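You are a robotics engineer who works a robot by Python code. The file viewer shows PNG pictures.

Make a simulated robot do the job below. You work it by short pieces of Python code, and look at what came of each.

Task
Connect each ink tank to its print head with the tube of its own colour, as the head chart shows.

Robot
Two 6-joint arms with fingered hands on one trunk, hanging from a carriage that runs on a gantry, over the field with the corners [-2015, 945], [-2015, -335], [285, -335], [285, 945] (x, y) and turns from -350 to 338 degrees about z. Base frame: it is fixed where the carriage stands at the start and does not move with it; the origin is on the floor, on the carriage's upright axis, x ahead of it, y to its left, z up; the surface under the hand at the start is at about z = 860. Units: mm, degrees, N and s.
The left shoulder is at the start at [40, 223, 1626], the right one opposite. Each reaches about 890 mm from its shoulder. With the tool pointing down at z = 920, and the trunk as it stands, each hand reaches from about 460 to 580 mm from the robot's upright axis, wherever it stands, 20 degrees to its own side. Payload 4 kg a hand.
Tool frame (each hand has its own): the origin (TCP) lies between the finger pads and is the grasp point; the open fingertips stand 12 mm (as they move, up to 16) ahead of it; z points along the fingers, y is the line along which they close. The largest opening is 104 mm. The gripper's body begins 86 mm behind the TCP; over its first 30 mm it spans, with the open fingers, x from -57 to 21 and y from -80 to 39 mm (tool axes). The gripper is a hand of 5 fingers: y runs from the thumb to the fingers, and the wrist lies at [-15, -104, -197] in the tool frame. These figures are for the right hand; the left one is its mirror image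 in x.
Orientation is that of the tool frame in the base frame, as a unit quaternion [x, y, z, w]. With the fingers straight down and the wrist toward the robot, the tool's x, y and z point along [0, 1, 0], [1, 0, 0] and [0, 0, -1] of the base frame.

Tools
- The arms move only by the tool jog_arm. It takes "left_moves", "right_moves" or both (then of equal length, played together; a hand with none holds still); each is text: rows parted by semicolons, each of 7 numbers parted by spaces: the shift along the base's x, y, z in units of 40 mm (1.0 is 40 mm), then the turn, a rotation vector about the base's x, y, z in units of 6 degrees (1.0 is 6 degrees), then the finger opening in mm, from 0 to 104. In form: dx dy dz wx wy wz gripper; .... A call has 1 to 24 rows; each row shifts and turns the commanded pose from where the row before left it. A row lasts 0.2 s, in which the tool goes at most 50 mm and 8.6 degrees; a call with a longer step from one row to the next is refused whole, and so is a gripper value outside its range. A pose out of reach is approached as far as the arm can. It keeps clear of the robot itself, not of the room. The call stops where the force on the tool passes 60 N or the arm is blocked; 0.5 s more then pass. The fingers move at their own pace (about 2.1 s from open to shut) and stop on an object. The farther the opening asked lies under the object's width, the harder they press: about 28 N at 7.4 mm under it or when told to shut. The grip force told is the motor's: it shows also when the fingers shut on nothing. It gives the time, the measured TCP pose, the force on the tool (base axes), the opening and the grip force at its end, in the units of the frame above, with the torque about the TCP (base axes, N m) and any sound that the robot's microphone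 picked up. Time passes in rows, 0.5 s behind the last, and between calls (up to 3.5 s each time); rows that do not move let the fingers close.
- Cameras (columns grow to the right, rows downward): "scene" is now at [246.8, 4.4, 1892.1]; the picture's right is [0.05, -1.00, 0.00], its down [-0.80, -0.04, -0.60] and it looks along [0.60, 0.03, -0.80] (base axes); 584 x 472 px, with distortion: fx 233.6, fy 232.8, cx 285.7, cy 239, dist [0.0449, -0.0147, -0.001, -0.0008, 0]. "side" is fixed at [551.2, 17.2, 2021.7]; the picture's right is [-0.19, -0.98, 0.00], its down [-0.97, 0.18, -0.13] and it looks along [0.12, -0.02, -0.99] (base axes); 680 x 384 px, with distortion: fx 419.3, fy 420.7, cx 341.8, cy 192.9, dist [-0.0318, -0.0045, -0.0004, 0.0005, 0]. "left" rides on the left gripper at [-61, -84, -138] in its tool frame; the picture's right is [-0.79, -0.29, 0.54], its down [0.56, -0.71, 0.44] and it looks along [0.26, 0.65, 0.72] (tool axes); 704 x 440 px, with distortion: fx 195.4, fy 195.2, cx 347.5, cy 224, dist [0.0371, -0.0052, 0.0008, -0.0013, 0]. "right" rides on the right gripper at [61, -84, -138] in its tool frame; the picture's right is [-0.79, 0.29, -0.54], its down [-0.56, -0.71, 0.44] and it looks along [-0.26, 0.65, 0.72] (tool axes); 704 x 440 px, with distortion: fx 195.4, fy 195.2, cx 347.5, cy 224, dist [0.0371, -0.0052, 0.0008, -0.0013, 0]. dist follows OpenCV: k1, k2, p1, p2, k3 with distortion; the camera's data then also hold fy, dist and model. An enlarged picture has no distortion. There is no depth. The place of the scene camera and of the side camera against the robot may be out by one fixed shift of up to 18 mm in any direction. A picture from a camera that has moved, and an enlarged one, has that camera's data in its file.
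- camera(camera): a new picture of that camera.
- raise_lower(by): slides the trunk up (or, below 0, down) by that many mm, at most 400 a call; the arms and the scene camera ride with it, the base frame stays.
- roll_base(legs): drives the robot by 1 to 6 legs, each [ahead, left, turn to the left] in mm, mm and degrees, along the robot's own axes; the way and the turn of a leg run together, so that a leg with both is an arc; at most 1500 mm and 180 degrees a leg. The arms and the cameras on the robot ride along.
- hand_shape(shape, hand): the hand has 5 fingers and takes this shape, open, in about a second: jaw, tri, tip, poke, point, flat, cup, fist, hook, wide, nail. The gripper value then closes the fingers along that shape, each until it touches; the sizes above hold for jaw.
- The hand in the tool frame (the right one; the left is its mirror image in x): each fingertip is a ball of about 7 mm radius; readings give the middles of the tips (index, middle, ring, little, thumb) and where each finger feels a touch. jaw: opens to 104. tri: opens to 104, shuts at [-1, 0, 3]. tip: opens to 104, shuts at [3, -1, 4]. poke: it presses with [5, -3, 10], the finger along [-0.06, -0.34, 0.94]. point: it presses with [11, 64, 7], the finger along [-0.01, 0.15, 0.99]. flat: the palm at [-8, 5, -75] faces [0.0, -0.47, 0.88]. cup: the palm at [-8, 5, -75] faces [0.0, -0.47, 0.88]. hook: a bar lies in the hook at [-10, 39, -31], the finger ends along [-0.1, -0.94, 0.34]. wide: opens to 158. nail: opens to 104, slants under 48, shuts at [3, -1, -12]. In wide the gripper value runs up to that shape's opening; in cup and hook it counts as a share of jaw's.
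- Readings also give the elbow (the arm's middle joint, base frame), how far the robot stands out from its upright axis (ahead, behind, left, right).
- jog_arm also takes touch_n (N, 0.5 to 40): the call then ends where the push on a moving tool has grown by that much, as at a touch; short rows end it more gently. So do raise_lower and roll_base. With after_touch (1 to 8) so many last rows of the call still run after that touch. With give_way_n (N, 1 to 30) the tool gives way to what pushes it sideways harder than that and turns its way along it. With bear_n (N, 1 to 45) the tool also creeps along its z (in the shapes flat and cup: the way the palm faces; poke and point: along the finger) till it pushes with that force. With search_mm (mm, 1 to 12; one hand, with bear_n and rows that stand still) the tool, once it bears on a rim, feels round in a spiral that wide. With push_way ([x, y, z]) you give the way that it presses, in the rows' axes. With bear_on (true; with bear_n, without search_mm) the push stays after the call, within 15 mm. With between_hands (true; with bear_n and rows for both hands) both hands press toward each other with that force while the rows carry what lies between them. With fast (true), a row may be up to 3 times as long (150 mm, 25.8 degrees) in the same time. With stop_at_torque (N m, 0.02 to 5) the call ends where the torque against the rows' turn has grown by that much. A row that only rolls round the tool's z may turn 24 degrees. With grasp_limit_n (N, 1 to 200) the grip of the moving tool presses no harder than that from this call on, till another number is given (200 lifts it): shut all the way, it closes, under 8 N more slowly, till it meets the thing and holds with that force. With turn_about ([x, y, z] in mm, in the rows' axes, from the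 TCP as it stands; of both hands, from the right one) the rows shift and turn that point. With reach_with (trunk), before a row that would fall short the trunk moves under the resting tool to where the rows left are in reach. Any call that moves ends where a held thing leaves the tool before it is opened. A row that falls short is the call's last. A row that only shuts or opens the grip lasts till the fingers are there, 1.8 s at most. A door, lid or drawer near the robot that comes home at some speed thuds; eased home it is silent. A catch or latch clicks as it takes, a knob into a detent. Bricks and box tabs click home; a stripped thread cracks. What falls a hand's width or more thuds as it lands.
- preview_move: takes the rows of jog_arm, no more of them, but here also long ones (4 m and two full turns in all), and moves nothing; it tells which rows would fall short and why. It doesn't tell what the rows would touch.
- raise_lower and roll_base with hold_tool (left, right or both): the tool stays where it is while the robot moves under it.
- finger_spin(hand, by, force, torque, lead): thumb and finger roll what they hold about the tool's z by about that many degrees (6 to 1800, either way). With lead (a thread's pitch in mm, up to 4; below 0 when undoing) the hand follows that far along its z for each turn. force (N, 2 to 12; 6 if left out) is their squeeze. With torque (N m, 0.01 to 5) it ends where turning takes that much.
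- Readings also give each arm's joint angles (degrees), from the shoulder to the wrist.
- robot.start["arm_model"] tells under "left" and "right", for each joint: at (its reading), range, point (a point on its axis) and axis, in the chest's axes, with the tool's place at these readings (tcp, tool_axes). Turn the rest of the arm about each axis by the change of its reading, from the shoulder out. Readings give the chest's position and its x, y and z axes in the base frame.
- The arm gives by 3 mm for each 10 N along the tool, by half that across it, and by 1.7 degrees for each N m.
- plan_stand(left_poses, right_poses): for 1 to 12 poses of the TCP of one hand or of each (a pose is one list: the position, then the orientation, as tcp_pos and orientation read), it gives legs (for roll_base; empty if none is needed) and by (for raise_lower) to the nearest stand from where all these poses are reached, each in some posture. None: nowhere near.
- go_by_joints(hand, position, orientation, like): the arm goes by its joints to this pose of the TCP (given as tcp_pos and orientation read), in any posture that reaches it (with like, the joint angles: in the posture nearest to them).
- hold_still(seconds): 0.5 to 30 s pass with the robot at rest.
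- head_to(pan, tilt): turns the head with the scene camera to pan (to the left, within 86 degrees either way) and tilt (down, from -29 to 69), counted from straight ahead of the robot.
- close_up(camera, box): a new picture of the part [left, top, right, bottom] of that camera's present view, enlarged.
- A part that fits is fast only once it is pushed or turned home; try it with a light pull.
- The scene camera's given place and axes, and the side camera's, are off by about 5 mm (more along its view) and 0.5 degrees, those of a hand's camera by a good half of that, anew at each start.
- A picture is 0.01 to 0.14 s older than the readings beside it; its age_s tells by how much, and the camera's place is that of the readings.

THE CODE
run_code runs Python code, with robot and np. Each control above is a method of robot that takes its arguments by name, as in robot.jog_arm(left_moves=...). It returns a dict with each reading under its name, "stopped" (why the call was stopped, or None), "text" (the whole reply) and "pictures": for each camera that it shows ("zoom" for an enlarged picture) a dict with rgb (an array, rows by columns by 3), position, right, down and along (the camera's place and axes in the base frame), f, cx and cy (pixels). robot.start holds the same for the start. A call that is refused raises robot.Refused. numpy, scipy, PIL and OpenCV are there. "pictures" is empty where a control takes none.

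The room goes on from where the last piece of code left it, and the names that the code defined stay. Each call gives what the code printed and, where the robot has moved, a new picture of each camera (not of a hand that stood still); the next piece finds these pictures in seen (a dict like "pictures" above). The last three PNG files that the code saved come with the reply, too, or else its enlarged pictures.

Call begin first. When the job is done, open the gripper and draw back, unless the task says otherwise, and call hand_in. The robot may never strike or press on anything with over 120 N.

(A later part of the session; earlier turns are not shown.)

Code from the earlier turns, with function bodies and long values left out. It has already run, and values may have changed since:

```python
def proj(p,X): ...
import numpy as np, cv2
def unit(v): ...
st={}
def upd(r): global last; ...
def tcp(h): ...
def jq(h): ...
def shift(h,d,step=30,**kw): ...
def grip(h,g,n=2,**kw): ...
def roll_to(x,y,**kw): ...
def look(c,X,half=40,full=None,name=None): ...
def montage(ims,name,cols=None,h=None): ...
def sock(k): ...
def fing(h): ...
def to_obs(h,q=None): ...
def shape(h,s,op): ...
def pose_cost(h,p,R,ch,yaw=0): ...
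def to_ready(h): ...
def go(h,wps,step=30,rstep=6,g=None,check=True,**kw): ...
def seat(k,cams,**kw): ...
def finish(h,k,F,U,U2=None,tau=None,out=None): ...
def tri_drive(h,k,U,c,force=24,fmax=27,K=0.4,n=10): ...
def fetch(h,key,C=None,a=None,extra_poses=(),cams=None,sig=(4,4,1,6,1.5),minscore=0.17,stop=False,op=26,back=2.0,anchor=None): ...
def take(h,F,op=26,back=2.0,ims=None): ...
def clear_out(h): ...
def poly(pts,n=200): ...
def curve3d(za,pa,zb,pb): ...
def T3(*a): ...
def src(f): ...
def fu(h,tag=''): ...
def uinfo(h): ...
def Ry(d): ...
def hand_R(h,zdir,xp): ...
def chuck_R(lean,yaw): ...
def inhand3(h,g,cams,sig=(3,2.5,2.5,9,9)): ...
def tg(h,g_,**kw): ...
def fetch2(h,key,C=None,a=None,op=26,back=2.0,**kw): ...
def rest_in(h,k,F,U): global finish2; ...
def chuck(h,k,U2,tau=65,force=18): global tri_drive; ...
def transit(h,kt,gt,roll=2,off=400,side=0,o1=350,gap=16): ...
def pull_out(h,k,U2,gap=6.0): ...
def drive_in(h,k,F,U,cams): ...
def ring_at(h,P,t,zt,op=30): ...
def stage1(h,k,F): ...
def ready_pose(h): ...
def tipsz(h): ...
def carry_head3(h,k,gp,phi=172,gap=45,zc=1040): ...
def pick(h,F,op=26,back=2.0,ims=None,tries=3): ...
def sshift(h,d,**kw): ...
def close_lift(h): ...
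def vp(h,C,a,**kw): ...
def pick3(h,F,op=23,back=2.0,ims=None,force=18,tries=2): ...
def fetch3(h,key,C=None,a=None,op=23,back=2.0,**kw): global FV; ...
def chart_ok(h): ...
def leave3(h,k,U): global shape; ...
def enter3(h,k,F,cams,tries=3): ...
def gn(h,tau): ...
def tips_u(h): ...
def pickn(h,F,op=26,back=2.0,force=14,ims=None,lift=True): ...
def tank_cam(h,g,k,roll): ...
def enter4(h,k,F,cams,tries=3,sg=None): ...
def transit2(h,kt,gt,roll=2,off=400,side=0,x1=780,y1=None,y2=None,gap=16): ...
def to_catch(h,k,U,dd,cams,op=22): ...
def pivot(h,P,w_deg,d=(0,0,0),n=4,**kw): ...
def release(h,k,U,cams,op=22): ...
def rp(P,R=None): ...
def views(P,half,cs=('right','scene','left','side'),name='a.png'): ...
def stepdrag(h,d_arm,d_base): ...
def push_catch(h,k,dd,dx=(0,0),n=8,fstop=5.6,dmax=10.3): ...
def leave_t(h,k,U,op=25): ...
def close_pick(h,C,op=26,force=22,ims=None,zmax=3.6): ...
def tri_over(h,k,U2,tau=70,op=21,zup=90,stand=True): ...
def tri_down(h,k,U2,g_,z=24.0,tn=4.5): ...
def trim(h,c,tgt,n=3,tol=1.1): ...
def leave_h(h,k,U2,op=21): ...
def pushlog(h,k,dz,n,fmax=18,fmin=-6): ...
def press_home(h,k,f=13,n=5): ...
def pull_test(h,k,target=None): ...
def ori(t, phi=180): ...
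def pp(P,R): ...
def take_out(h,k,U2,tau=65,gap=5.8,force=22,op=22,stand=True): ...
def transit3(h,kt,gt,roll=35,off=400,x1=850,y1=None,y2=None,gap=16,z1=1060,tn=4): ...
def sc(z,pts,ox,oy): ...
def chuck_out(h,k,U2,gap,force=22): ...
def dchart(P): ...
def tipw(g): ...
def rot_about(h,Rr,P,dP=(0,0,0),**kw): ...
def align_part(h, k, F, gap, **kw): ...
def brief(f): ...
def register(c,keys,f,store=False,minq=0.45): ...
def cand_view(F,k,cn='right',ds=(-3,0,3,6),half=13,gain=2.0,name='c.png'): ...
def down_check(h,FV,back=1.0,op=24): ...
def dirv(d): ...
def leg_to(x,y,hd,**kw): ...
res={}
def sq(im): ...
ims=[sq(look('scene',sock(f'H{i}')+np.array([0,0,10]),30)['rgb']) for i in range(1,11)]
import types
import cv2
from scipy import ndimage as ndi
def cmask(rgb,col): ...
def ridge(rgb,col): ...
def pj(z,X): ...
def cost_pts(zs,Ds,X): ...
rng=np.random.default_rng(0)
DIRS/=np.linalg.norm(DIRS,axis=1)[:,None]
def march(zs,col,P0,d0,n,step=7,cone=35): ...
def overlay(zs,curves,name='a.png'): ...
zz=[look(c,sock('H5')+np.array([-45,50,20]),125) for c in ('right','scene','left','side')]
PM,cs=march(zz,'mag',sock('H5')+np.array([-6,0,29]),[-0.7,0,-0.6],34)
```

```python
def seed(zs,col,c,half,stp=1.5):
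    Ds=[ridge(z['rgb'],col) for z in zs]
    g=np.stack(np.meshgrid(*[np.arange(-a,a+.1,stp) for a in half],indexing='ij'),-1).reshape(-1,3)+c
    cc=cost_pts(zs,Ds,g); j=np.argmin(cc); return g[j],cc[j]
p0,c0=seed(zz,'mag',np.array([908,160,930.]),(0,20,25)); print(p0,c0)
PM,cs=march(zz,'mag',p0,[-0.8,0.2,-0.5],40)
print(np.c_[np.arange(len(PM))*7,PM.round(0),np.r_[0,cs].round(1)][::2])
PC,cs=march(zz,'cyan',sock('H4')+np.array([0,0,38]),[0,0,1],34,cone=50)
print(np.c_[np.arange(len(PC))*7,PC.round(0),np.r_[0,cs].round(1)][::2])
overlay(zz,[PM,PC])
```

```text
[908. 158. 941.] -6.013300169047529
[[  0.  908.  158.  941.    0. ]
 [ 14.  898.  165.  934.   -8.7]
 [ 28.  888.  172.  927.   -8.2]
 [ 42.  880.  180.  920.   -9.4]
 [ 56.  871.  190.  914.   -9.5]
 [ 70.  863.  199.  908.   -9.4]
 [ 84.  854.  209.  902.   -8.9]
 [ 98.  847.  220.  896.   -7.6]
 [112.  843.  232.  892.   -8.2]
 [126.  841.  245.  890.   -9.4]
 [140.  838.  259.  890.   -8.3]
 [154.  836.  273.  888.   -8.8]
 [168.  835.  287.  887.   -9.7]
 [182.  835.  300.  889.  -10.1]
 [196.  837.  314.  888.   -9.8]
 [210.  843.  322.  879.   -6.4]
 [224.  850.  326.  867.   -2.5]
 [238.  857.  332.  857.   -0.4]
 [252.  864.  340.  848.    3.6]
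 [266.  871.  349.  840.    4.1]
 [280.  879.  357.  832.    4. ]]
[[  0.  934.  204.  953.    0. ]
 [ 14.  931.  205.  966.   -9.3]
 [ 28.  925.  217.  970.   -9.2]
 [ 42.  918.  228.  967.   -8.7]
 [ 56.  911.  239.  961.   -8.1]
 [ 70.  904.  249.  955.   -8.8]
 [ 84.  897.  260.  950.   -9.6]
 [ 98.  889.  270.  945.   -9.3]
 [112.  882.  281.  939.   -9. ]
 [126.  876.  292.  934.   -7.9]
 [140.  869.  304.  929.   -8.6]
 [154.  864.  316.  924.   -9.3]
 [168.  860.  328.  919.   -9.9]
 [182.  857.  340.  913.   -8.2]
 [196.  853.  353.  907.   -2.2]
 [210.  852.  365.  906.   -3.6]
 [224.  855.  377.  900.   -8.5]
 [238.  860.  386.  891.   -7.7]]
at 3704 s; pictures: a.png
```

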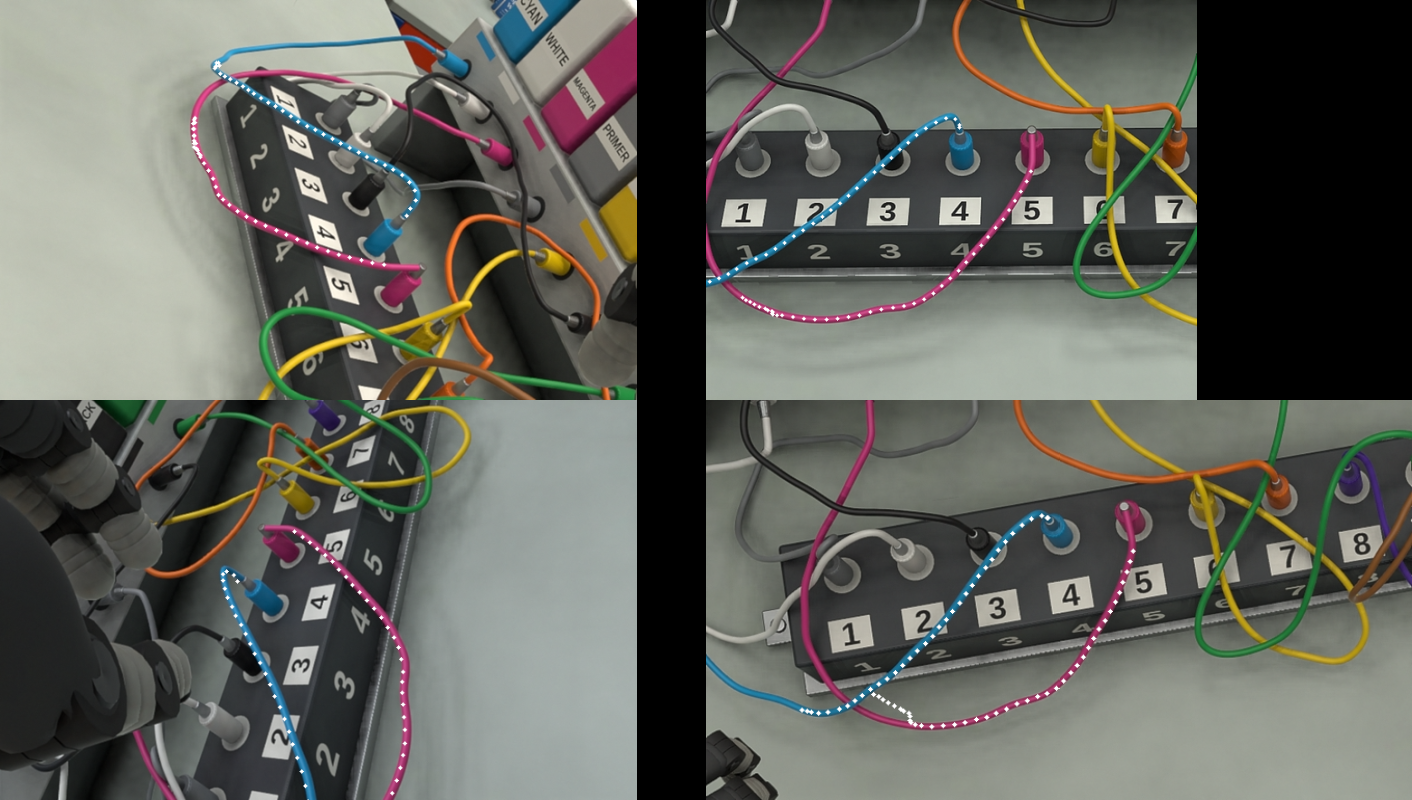

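```python
r=upd(robot.hand_shape(shape='tip',hand='left'))
grip('left',30,3)
fing('left')
print([k for k in st.keys()])
for k in st:
    if 'finger' in k and 'left' in k.lower(): print(k,st[k])
zs_=look('scene',np.array([880,200,905.]),70)
zl_=look('left',np.array([880,200,905.]),90)
ims=[]
for z in (zs_,zl_):
    im=z['rgb'].copy()
    for x,col in ((880,(255,0,0)),(890,(0,255,0)),(900,(0,0,255))):
        for u in pj(z,np.array([[x,y,914.7] for y in range(120,290,10)]))[0]: cv2.circle(im,(int(u[0]),int(u[1])),2,col,-1)
    ims.append(im)
montage(ims,'a.png',2,h=450)
```

```text
w 29.1 gf 0.0 idx [-6.7, 21.0, 3.7] thumb [0.0, -22.5, 3.1] touch None 
['stopped', 'text', 'clock', 'left_tcp_pos', 'left_orientation', 'left_force', 'left_mean force', 'left_torque', 'left_grip_width', 'left_grip_force', 'left_shape', 'left_fingertips', 'left_joint angles', 'left_elbow', 'right_tcp_pos', 'right_orientation', 'right_force', 'right_mean force', 'right_torque', 'right_grip_width', 'right_grip_force', 'right_shape', 'right_fingertips', 'right_joint angles', 'right_elbow', 'trunk travel left (down, up)', 'robot x, y, heading', 'stands out', 'chest position', 'chest axes', 'head pan, tilt', "left joints allow a turn about the tool's z of", "right joints allow a turn about the tool's z of", 'right_touch', 'stopped in row 12 (right hand)', 'stopped in row 5 (right hand)', 'stopped in row 15 (right hand)', 'stopped in row 6 (right hand)', 'stopped in row 10 (right hand)', 'right hand out of reach, approached as far as the arm can', 'heard', 'stopped in row 8 (right hand)', 'left hand out of reach, approached as far as the arm can', 'left_touch', 'stopped in row 11 (left hand)', 'stopped in row 3 (left hand)', 'stopped in row 1 (left hand)', 'stopped in row 10 (left hand)', 'stopped in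 row 7 (left hand)', 'stopped in row 3 (right hand)', 'stopped in row 11 (right hand)', 'stopped in row 18 (right hand)', 'stopped in row 2 (right hand)', 'stopped in row 5 (left hand)', 'stopped in row 9 (left hand)', 'stopped in row 18 (left hand)', 'stopped in row 16 (left hand)', 'stopped in row 14 (left hand)', 'stopped in row 7 (right hand)', 'stopped in row 9 (right hand)', 'cut short', 'stopped in row 13 (left hand)', 'stopped in row 20 (right hand)', 'stopped in row 12 (left hand)', 'stopped in row 4 (left hand)']
left_fingertips [[-6.7, 21.0, 3.7], [10.1, -3.5, -46.8], [26.8, -6.7, -54.4], [42.2, -10.9, -61.9], [0.0, -22.5, 3.1]]
at 3708 s; pictures: scene, left, side, a.png
```

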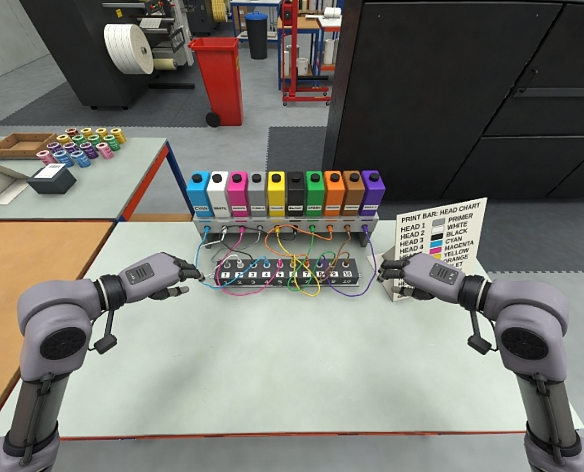

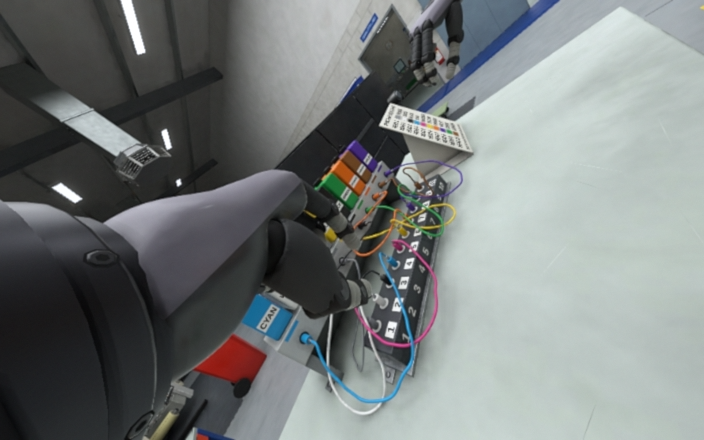

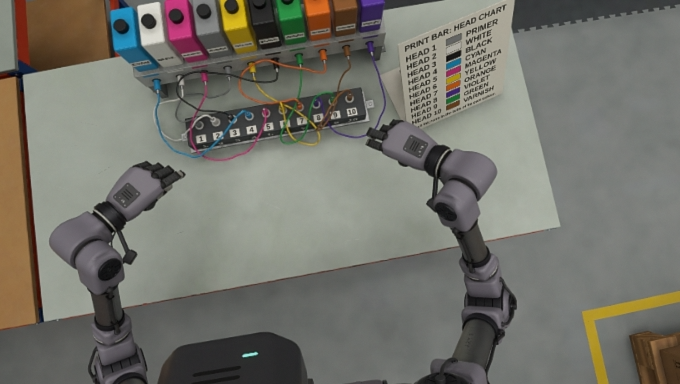

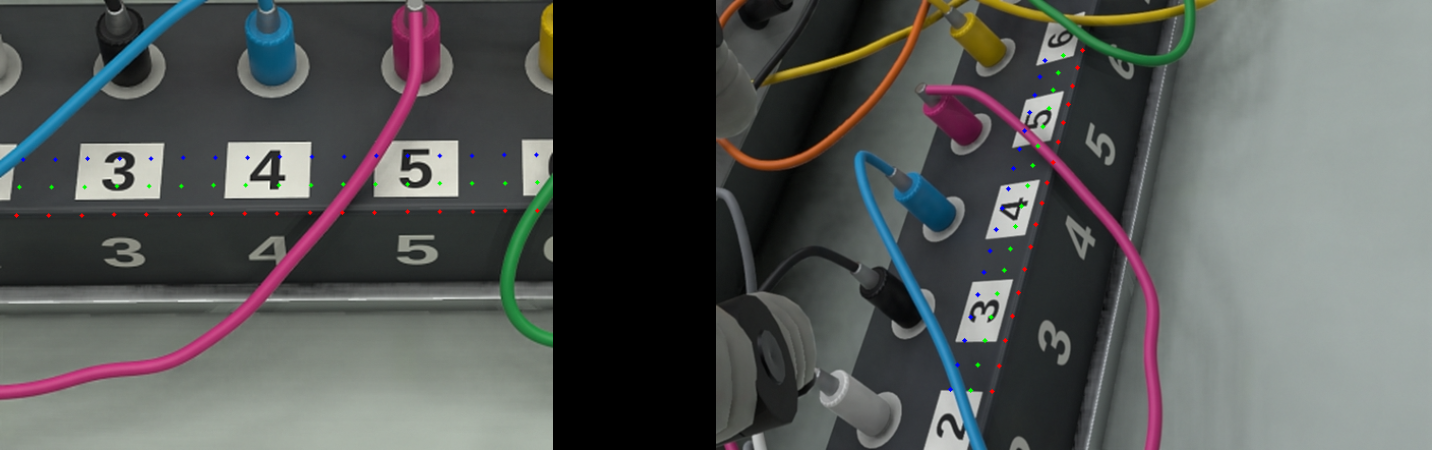

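```python
h='right'
yv=unit(np.array([0.5,0.87,0.])); th=np.array([yv[1],-yv[0],0.])
zv=np.sin(np.radians(28))*th+np.array([0,0,-np.cos(np.radians(28))])
RM=np.c_[np.cross(yv,zv),yv,zv]; print(RM.round(2))
cM=np.array([3,-1,4.])
Pp=np.array([857,206,904.])
poses=[(Pp+15*zv-RM@cM,RM),(np.array([902,180,1020.]),RM),(Pp-90*zv,RM)]
for ch in ([282,466,1345],[250,440,1345],[230,400,1345]):
    try: print(ch,[pose_cost(h,p,R,np.array(ch,float),0) for p,R in poses])
    except Exception as e: print('err',e)
roll_to(230,440)
shape(h,'tip',18)
fing(h)
to_ready(h)
print(tcp(h))
```

```text
[[-0.77  0.5   0.41]
 [ 0.44  0.87 -0.23]
 [-0.47  0.   -0.88]]
[282, 466, 1345] [(0.0, array([ 14.09,   5.45,  95.95,  26.15, -69.56, -69.15])), (0.0, array([ 26.8 ,   9.91, 100.06,  29.26, -84.87, -62.16])), (np.float64(0.00024649052634290555), array([ 12.08,   1.92, 115.8 ,  21.3 , -86.26, -62.63]))]
[250, 440, 1345] [(np.float64(0.03993134840445934), array([ 19.52,   1.  ,  88.65,  22.19, -68.05, -70.45])), (0.0, array([ 31.87,   4.62,  92.36,  24.31, -83.04, -64.46])), (np.float64(1.3242654526448776), array([ 17.17,  -3.75, 108.77,  16.21, -85.09, -65.21]))]
[230, 400, 1345] [(np.float64(1.772278812913991), array([ 22.95,  -4.66,  83.29,  16.63, -66.07, -70.63])), (np.float64(0.5165535572622212), array([ 35.01,  -1.59,  87.08,  18.22, -81.07, -65.29])), (np.float64(6.76686583909907), array([ 20.33, -11.01, 103.31,   9.34, -83.19, -67.3 ]))]
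rolled [228.8, 435.5, 1344.6] [231.8, 434.7, -0.9] None []
  w 16.6 gf 0.0 idx [6.8, 15.1, 4.2] thumb [0.2, -16.6, 3.5] touch None 
obs R t 3716.7 tcp [739.4, 197.7, 1084.3] F [0.4, 0.6, 0.1] w 16.6 gf 0.1 q [ 14  22 125  42 -90  49]  
(array([ 739.4,  197.7, 1084.3]), array([[ 0.22,  0.97,  0.04],
       [ 0.74, -0.2 ,  0.64],
       [ 0.63, -0.11, -0.76]]))
at 3717 s; pictures: scene, right, left, side
```

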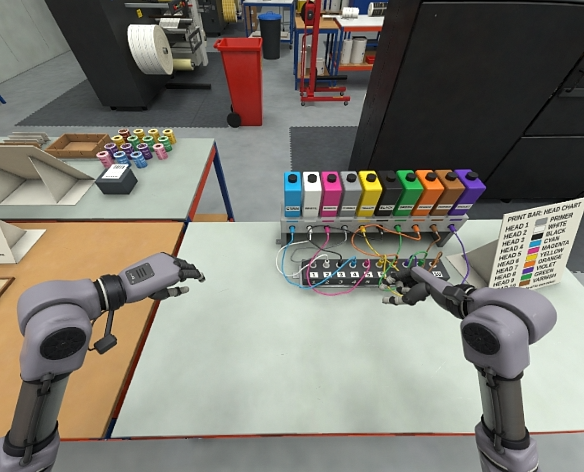

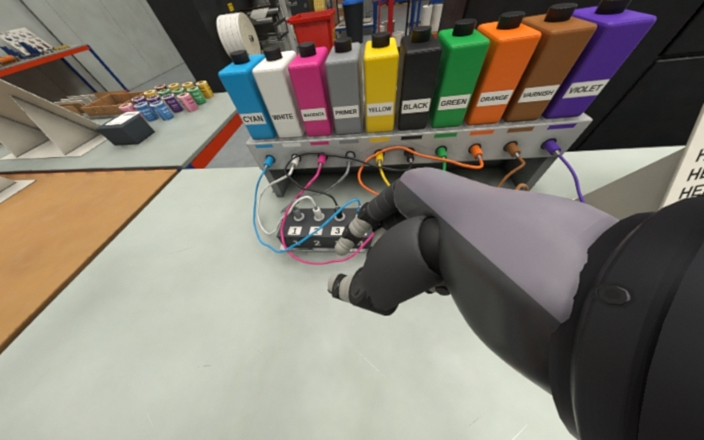

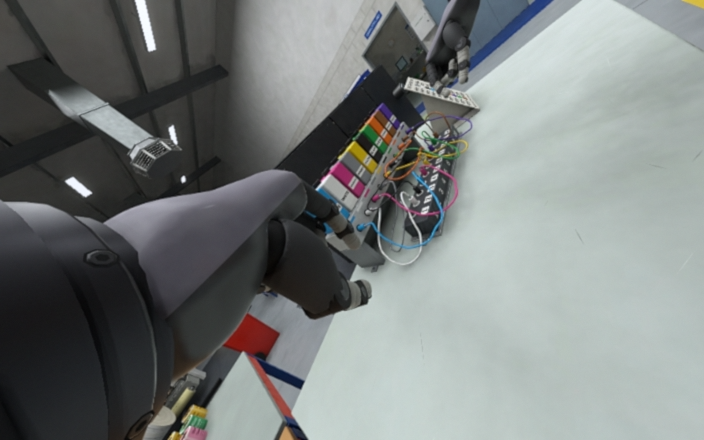

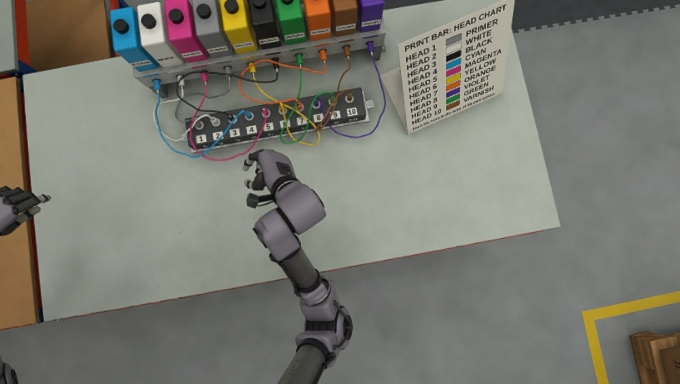

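```python
roll_to(275,478)
go(h,[(np.array([780,245,1060.]),RM)],step=20,rstep=7)
print(tcp(h),jq(h))
go(h,[(Pp-60*zv-RM@cM,RM)],step=12,rstep=5,touch_n=3)
print(tcp(h),jq(h)); fing(h)
zz=views(Pp+np.array([0,0,25]),90,cs=('right','scene','left','side'))
```

```text
rolled [276.4, 479.5, 1343.7] [275.4, 476.7, -0.7] None []
(array([ 779.8,  244.6, 1059.3]), array([[-0.77,  0.5 ,  0.41],
       [ 0.44,  0.87, -0.23],
       [-0.47,  0.  , -0.88]])) [  16.1   -0.5  128.    20.  -102.2  -58.6]
(array([834.4, 220.7, 963.7]), array([[-0.77,  0.5 ,  0.41],
       [ 0.44,  0.87, -0.23],
       [-0.47,  0.  , -0.88]])) [ 14.4   4.5 108.7  24.3 -81.8 -64.2]
  w 16.6 gf 0.0 idx [6.8, 15.1, 4.2] thumb [0.2, -16.6, 3.5] touch None
at 3726 s; pictures: scene, right, left, side, a.png
```

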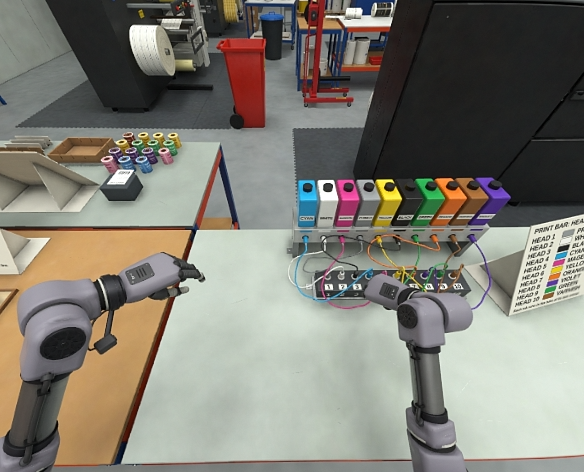

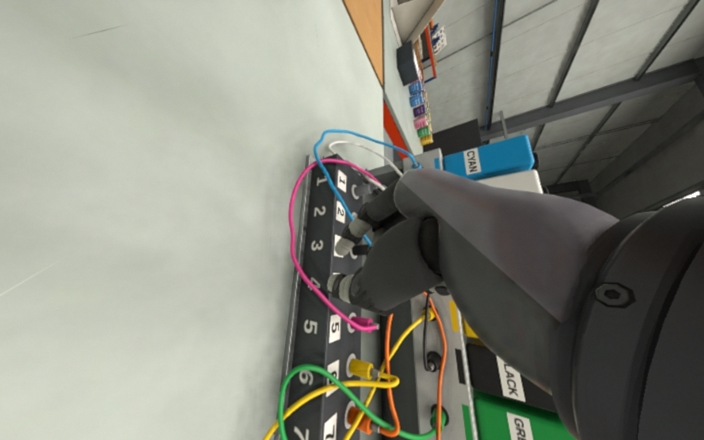

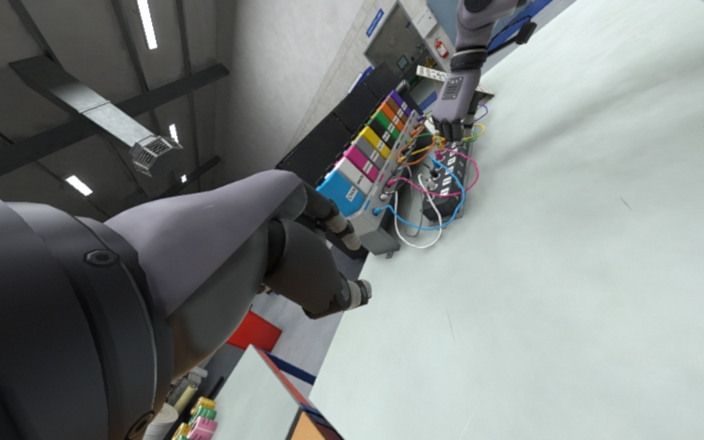

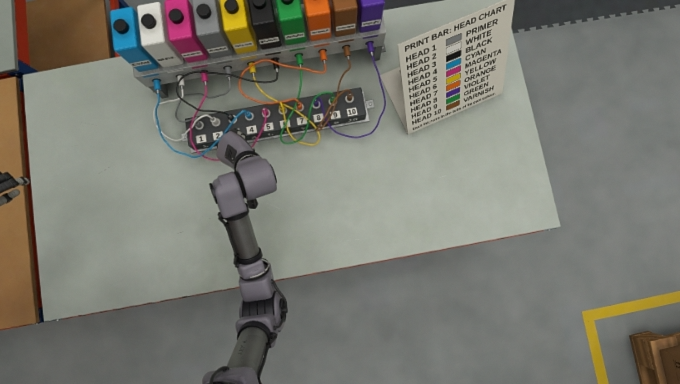

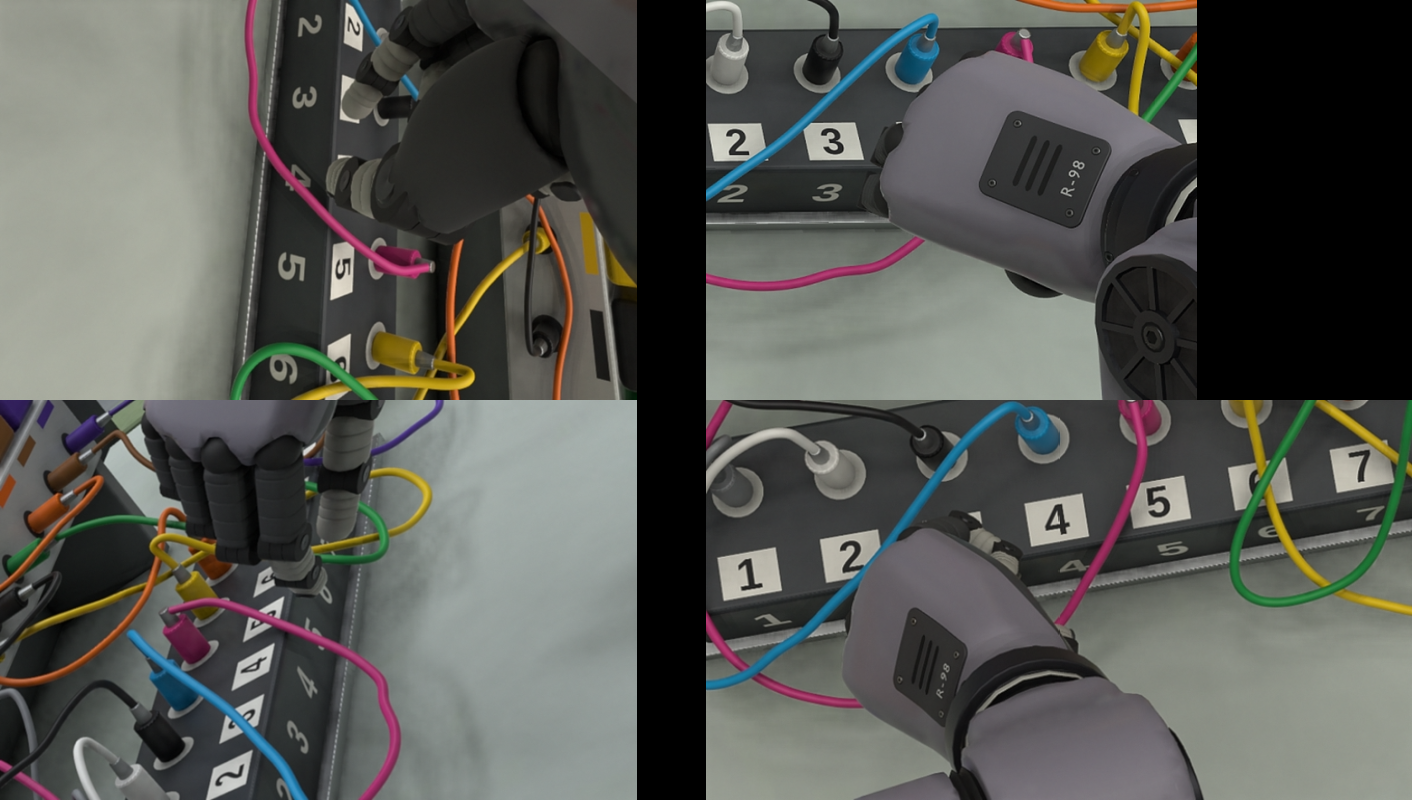

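```python
tgt=Pp+14*zv-RM@cM+np.array([-2,0,0])
r=go(h,[(tgt,RM)],step=8,rstep=5,touch_n=2)
print(tgt,tcp(h)[0],st['stopped'],st['right_force']); fing(h)
z1=look('right',Pp,45); z2=look('left',Pp+np.array([0,0,10]),60)
montage([z1['rgb'],z2['rgb']],'a.png',2,h=420)
```

```text
[861.87 203.21 896.58] [860.7 202.3 895.2] None [0.6, -0.4, -0.4]
  w 16.6 gf 0.1 idx [6.8, 15.1, 4.2] thumb [0.2, -16.6, 3.5] touch None
at 3730 s; pictures: scene, right, side, a.png
```

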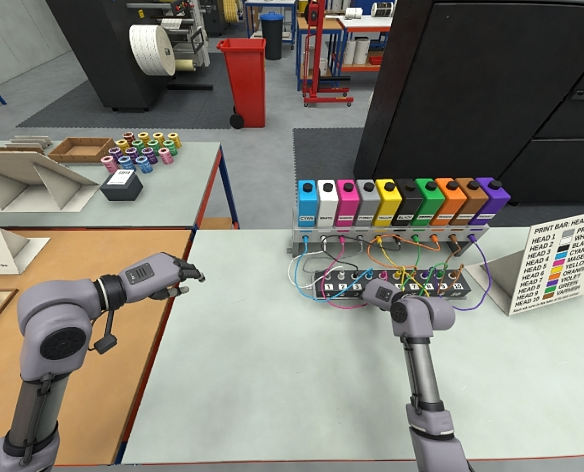

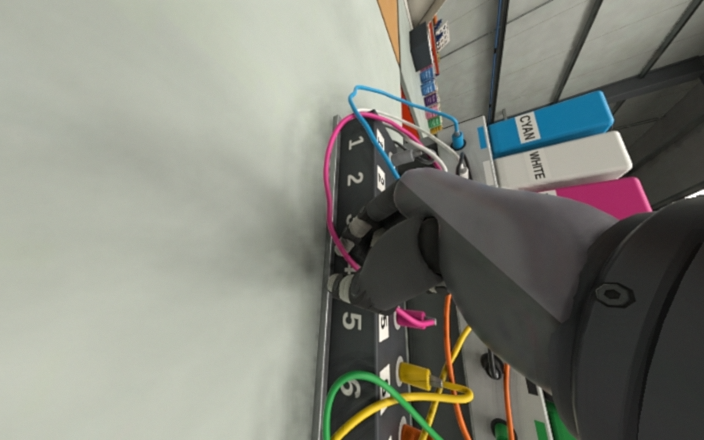

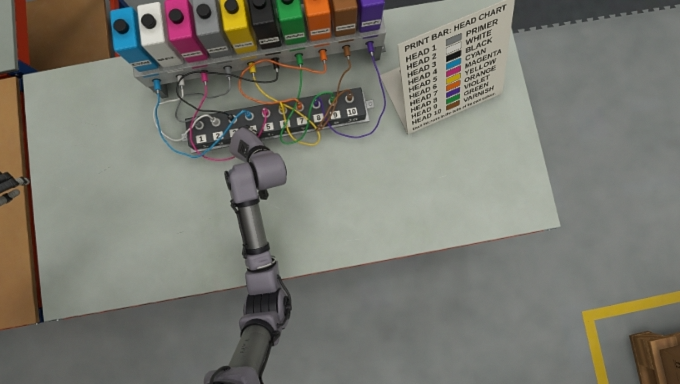

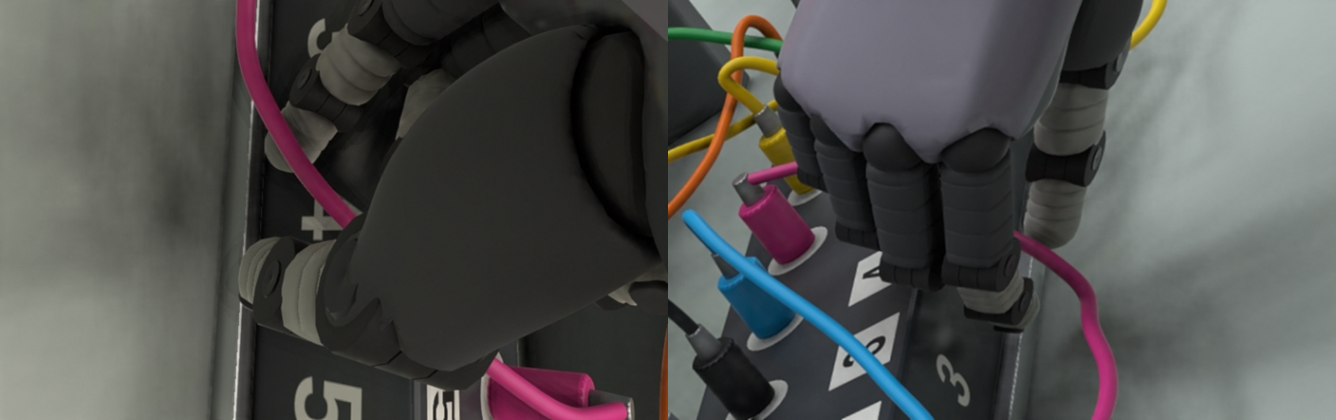

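```python
r=upd(robot.jog_arm(right_moves='0 0 0 0 0 0 0;0 0 0 0 0 0 0;0 0 0 0 0 0 0;0 0 0 0 0 0 0',grasp_limit_n=2))
print(r['stopped']); fing(h)
```

```text
None
  w 0.0 gf 1.8 idx [6.1, 3.6, 3.9] thumb [0.2, -3.8, 3.0] touch None
at 3732 s; pictures: scene, right, side
```

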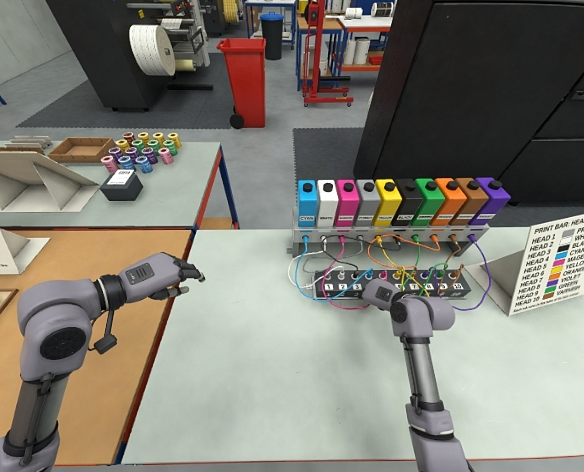

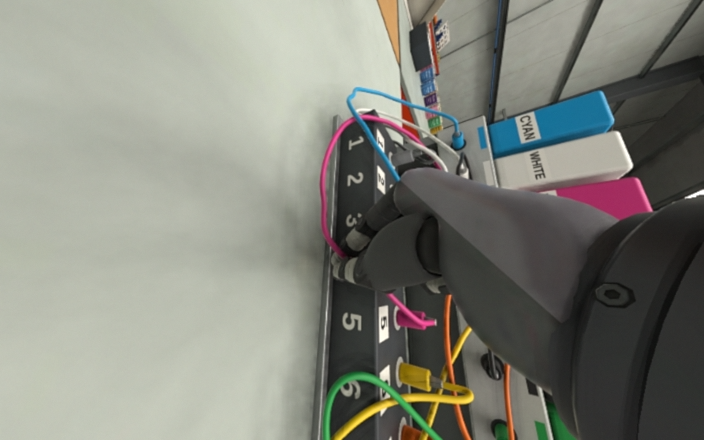

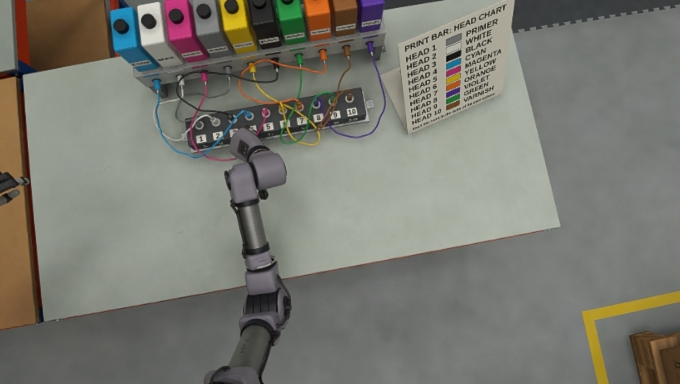

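```python
Fer=sock('H5')+np.array([0,0,32.])
def ringpos(el,az,rad):   # tube rests about 8 mm behind the tips' middles
    e,a=np.radians(el),np.radians(az)
    return Fer+rad*np.array([-np.cos(e)*np.cos(a),np.cos(e)*np.sin(a),np.sin(e)])
cR_=np.array([3,0,-5.])
p,R=tcp(h); q_=p+R@cR_-Fer; print(q_,np.linalg.norm(q_),np.degrees(np.arcsin(q_[2]/np.linalg.norm(q_))),np.degrees(np.arctan2(q_[1],-q_[0])))
wps=[(ringpos(el,az,rad)-RM@cR_,RM) for el,az,rad in ((-12,32,100),(3,30,99),(18,28,97))]
r=go(h,wps,step=6,rstep=5,g=0,touch_n=2)
print(tcp(h)[0],st['stopped'],st['right_force']); fing(h)
z1=look('right',Fer+np.array([-35,15,10]),70); z2=look('left',Fer+np.array([-35,15,10]),70)
montage([z1['rgb'],z2['rgb']],'a.png',2,h=420)
```

```text
[-76.88  47.67 -48.5 ] 102.64499587787715 -28.198487870808933 31.800233138016946
[856.2 199.6 975.2] None [-0.2, 0.2, 0.7]
  w 0.0 gf 1.3 idx [6.1, 3.6, 3.9] thumb [0.2, -3.8, 3.0] touch None
at 3735 s; pictures: scene, right, side, a.png
```

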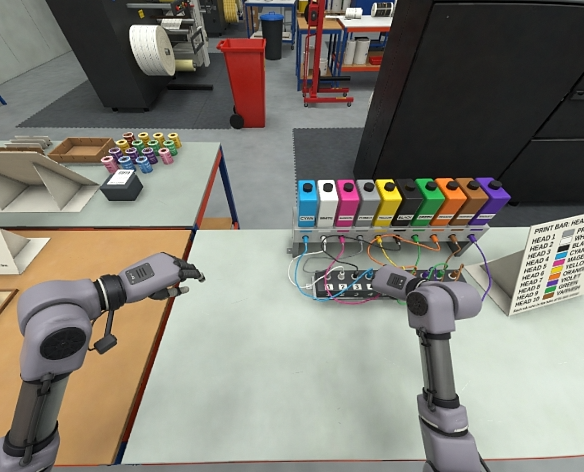

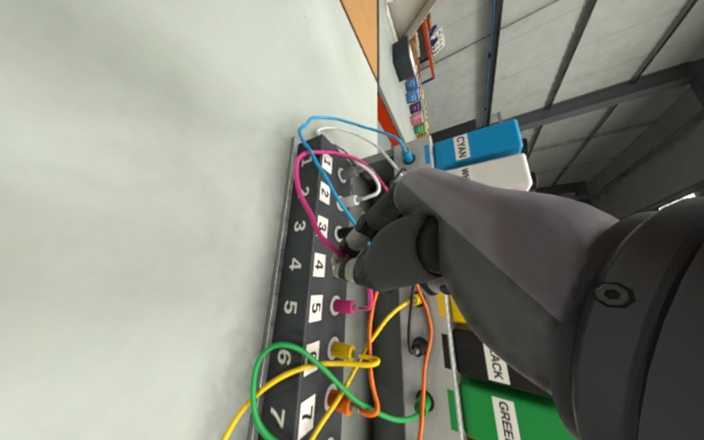

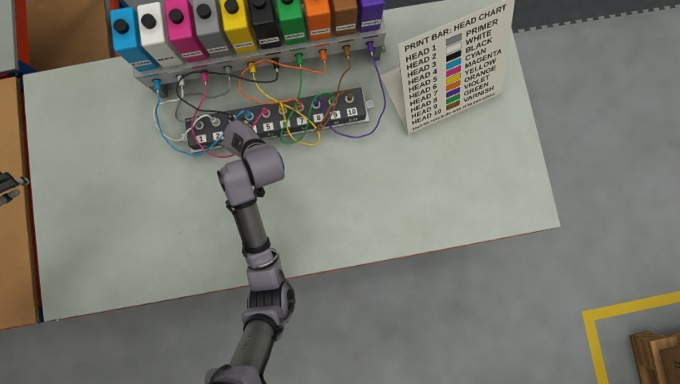

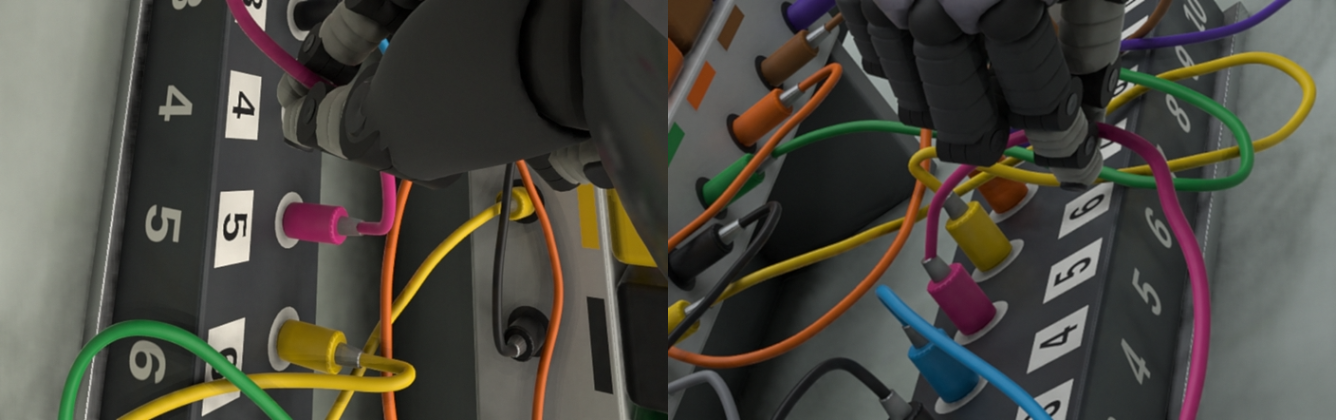

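```python
wps=[(ringpos(el,az,rad)-RM@cR_,RM) for el,az,rad in ((32,26,95),(46,24,93),(58,24,91))]
r=go(h,wps,step=6,rstep=5,g=0,touch_n=2)
print(tcp(h)[0],st['stopped'],st['right_force']); fing(h)
z1=look('right',Fer+np.array([-25,15,25]),80); z2=look('left',Fer+np.array([-25,15,25]),80)
montage([z1['rgb'],z2['rgb']],'a.png',2,h=420)
```

```text
[ 894.8  172.9 1021.1] None [0.2, 1.0, -0.2]
  w 0.0 gf 1.7 idx [6.1, 3.6, 3.9] thumb [0.2, -3.8, 3.0] touch None
at 3738 s; pictures: scene, right, side, a.png
```

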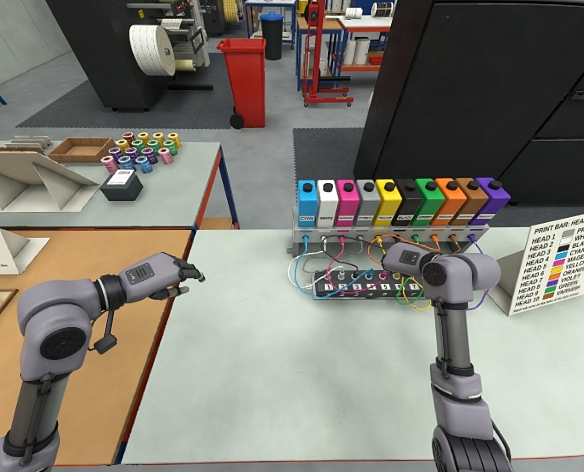

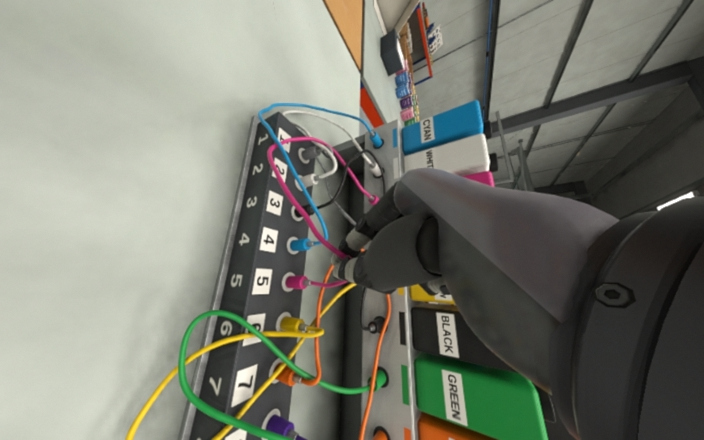

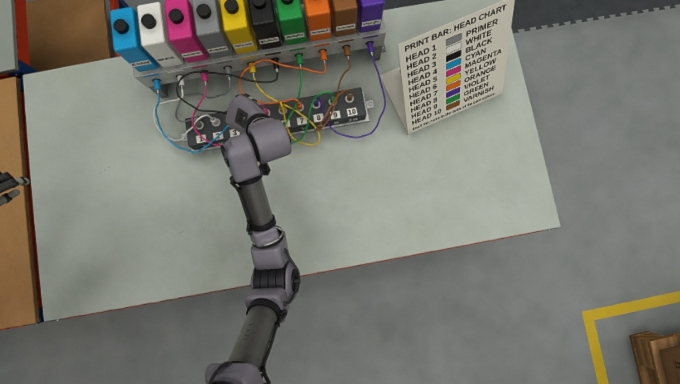

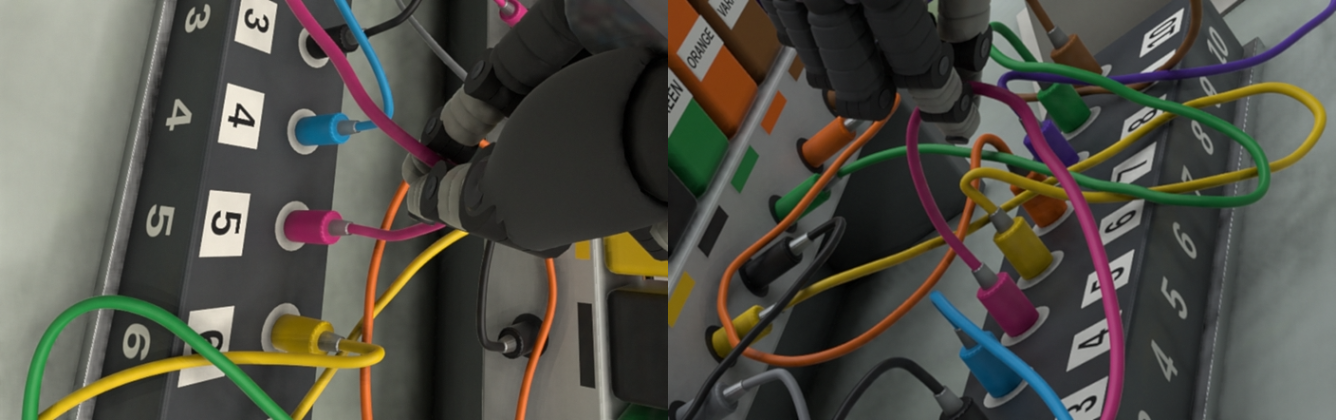

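```python
grip(h,26,4)
fing(h)
r=shift(h,-45*zv,step=6,touch_n=2)
print(tcp(h)[0],st['stopped'],st['right_force']); fing(h)
z1=look('right',Fer+np.array([-25,15,30]),90); z2=look('left',Fer+np.array([-25,15,30]),90)
montage([z1['rgb'],z2['rgb']],'a.png',2,h=420)
```

```text
w 23.2 gf 0.1 idx [6.7, 18.5, 5.0] thumb [-0.4, -20.8, 3.0] touch None 
[ 876.3  185.4 1061.6] None [-0.2, 0.1, 1.0]
  w 27.1 gf 0.0 idx [7.1, 19.2, 3.2] thumb [-0.4, -20.8, 3.0] touch None
at 3742 s; pictures: scene, right, side, a.png
```

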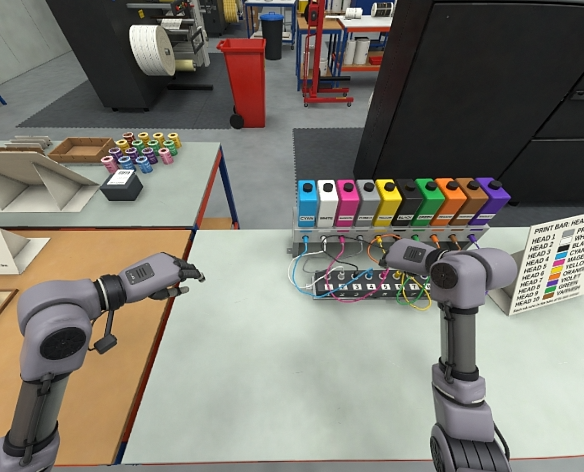

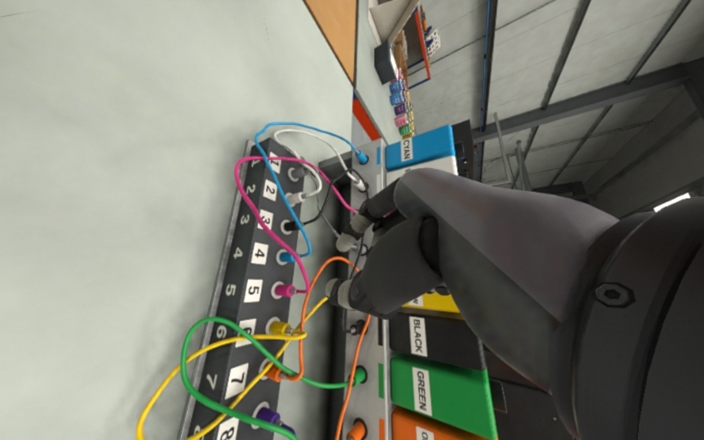

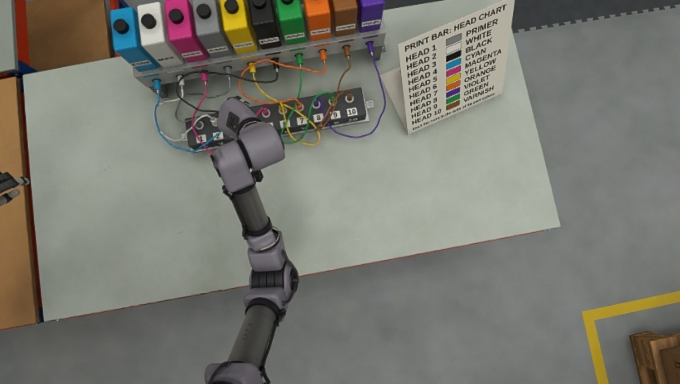

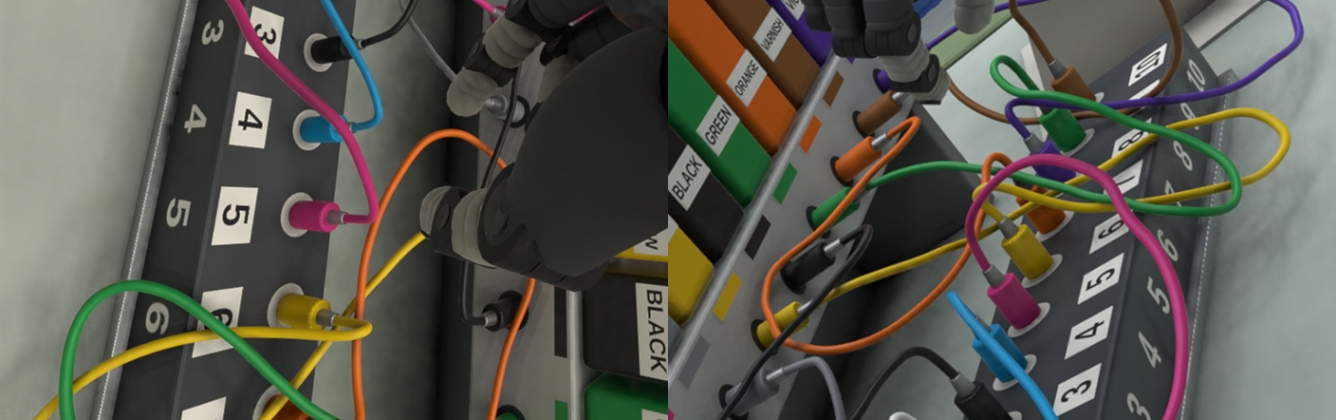

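```python
shift(h,[-80,0,45],step=15)
to_ready(h); to_obs(h)
roll_to(200,135)
upd(robot.hold_still(seconds=10))
for i in range(1,11):
    seat(f'H{i}',['left' if i<=5 else 'right','scene'])
for i in range(1,11):
    seat(f'T{i}',['side','scene'])
ims=[sq(look('left' if i<=5 else 'right',sock(f'H{i}')+np.array([0,0,22]),34)['rgb']) for i in range(1,11)]
montage([np.ascontiguousarray(np.rot90(im,-1) if i<5 else np.rot90(im,1)) for i,im in enumerate(ims)],'heads.png',5,h=300)
z1=look('scene',[975,270,950],150); z2=look('scene',[975,0,950],150)
montage([z1['rgb'],z2['rgb']],'a.png',2,h=520)
```

```text
obs R t 3747.8 tcp [785.4, 243.0, 1085.7] F [0.0, 0.6, 0.7] w 27.1 gf 0.1 q [ 14  21 125  42 -90  49]  
obs R t 3751.4 tcp [794.1, 244.0, 1117.4] F [-0.5, 0.0, -1.2] w 27.1 gf 0.1 q [ 14  32 126  66 -72 -27]  
rolled [197.9, 144.2, 1345.0] [201.7, 144.6, -0.7] None []
H1 shoulder gap -0.3 lat [-0.07 -0.02  0.  ] axis [ 0.    0.01 -1.  ] [0.27, 0.23]
H2 shoulder gap 4.3 lat [1.52 0.43 0.  ] axis [ 0.15  0.03 -0.99] [0.11, 0.37]
H3 shoulder gap -0.2 lat [0.16 0.03 0.  ] axis [ 0.04 -0.01 -1.  ] [0.28, 0.31]
H4 shoulder gap -0.2 lat [-0.31  0.    0.  ] axis [ 0.    0.01 -1.  ] [0.37, 0.33]
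H5 shoulder gap 0.5 lat [-0.23  0.06  0.  ] axis [ 0.02  0.01 -1.  ] [0.31, 0.46]
H6 shoulder gap -0.9 lat [ 0.36 -0.28  0.  ] axis [-0.    0.01 -1.  ] [0.29, 0.48]
H7 shoulder gap 0.2 lat [0.16 0.1  0.  ] axis [ 0.03  0.04 -1.  ] [0.31, 0.38]
H8 shoulder gap 0.0 lat [0.32 0.41 0.  ] axis [ 0.04  0.01 -1.  ] [0.39, 0.34]
H9 shoulder gap 1.0 lat [0.11 0.23 0.  ] axis [ 0.02  0.02 -1.  ] [0.19, 0.38]
H10 shoulder gap -0.1 lat [0.48 0.01 0.  ] axis [ 0.02  0.02 -1.  ] [0.35, 0.37]
T1 shoulder gap -0.0 lat [ 0.    0.28 -0.78] axis [ 1.    0.02 -0.07] [0.36, 0.36]
T2 shoulder gap 0.3 lat [ 0.   -0.21  0.35] axis [ 1.    0.01 -0.  ] [0.29, 0.36]
T3 shoulder gap 0.7 lat [ 0.    0.26 -0.43] axis [ 1.    0.   -0.03] [0.35, 0.38]
T4 shoulder gap 0.1 lat [ 0.    0.1  -0.15] axis [ 1.   -0.   -0.01] [0.21, 0.26]
T5 shoulder gap 0.1 lat [0.   0.   0.31] axis [1.   0.01 0.03] [0.38, 0.39]
T6 shoulder gap 0.4 lat [ 0.   -0.13 -0.63] axis [ 1.    0.   -0.06] [0.25, 0.22]
T7 shoulder gap 0.5 lat [ 0.   -0.07 -0.9 ] axis [ 1.   -0.02 -0.08] [0.39, 0.35]
T8 shoulder gap 0.2 lat [ 0.   -0.19 -0.43] axis [ 1.   -0.   -0.04] [0.45, 0.44]
T9 shoulder gap 0.1 lat [ 0.   -0.37 -0.56] axis [ 1.   -0.01 -0.05] [0.31, 0.36]
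T10 shoulder gap 0.1 lat [ 0.   -0.32 -0.66] axis [ 1.   -0.01 -0.05] [0.41, 0.39]
at 3764 s; pictures: scene, right, left, side, heads.png, a.png
```

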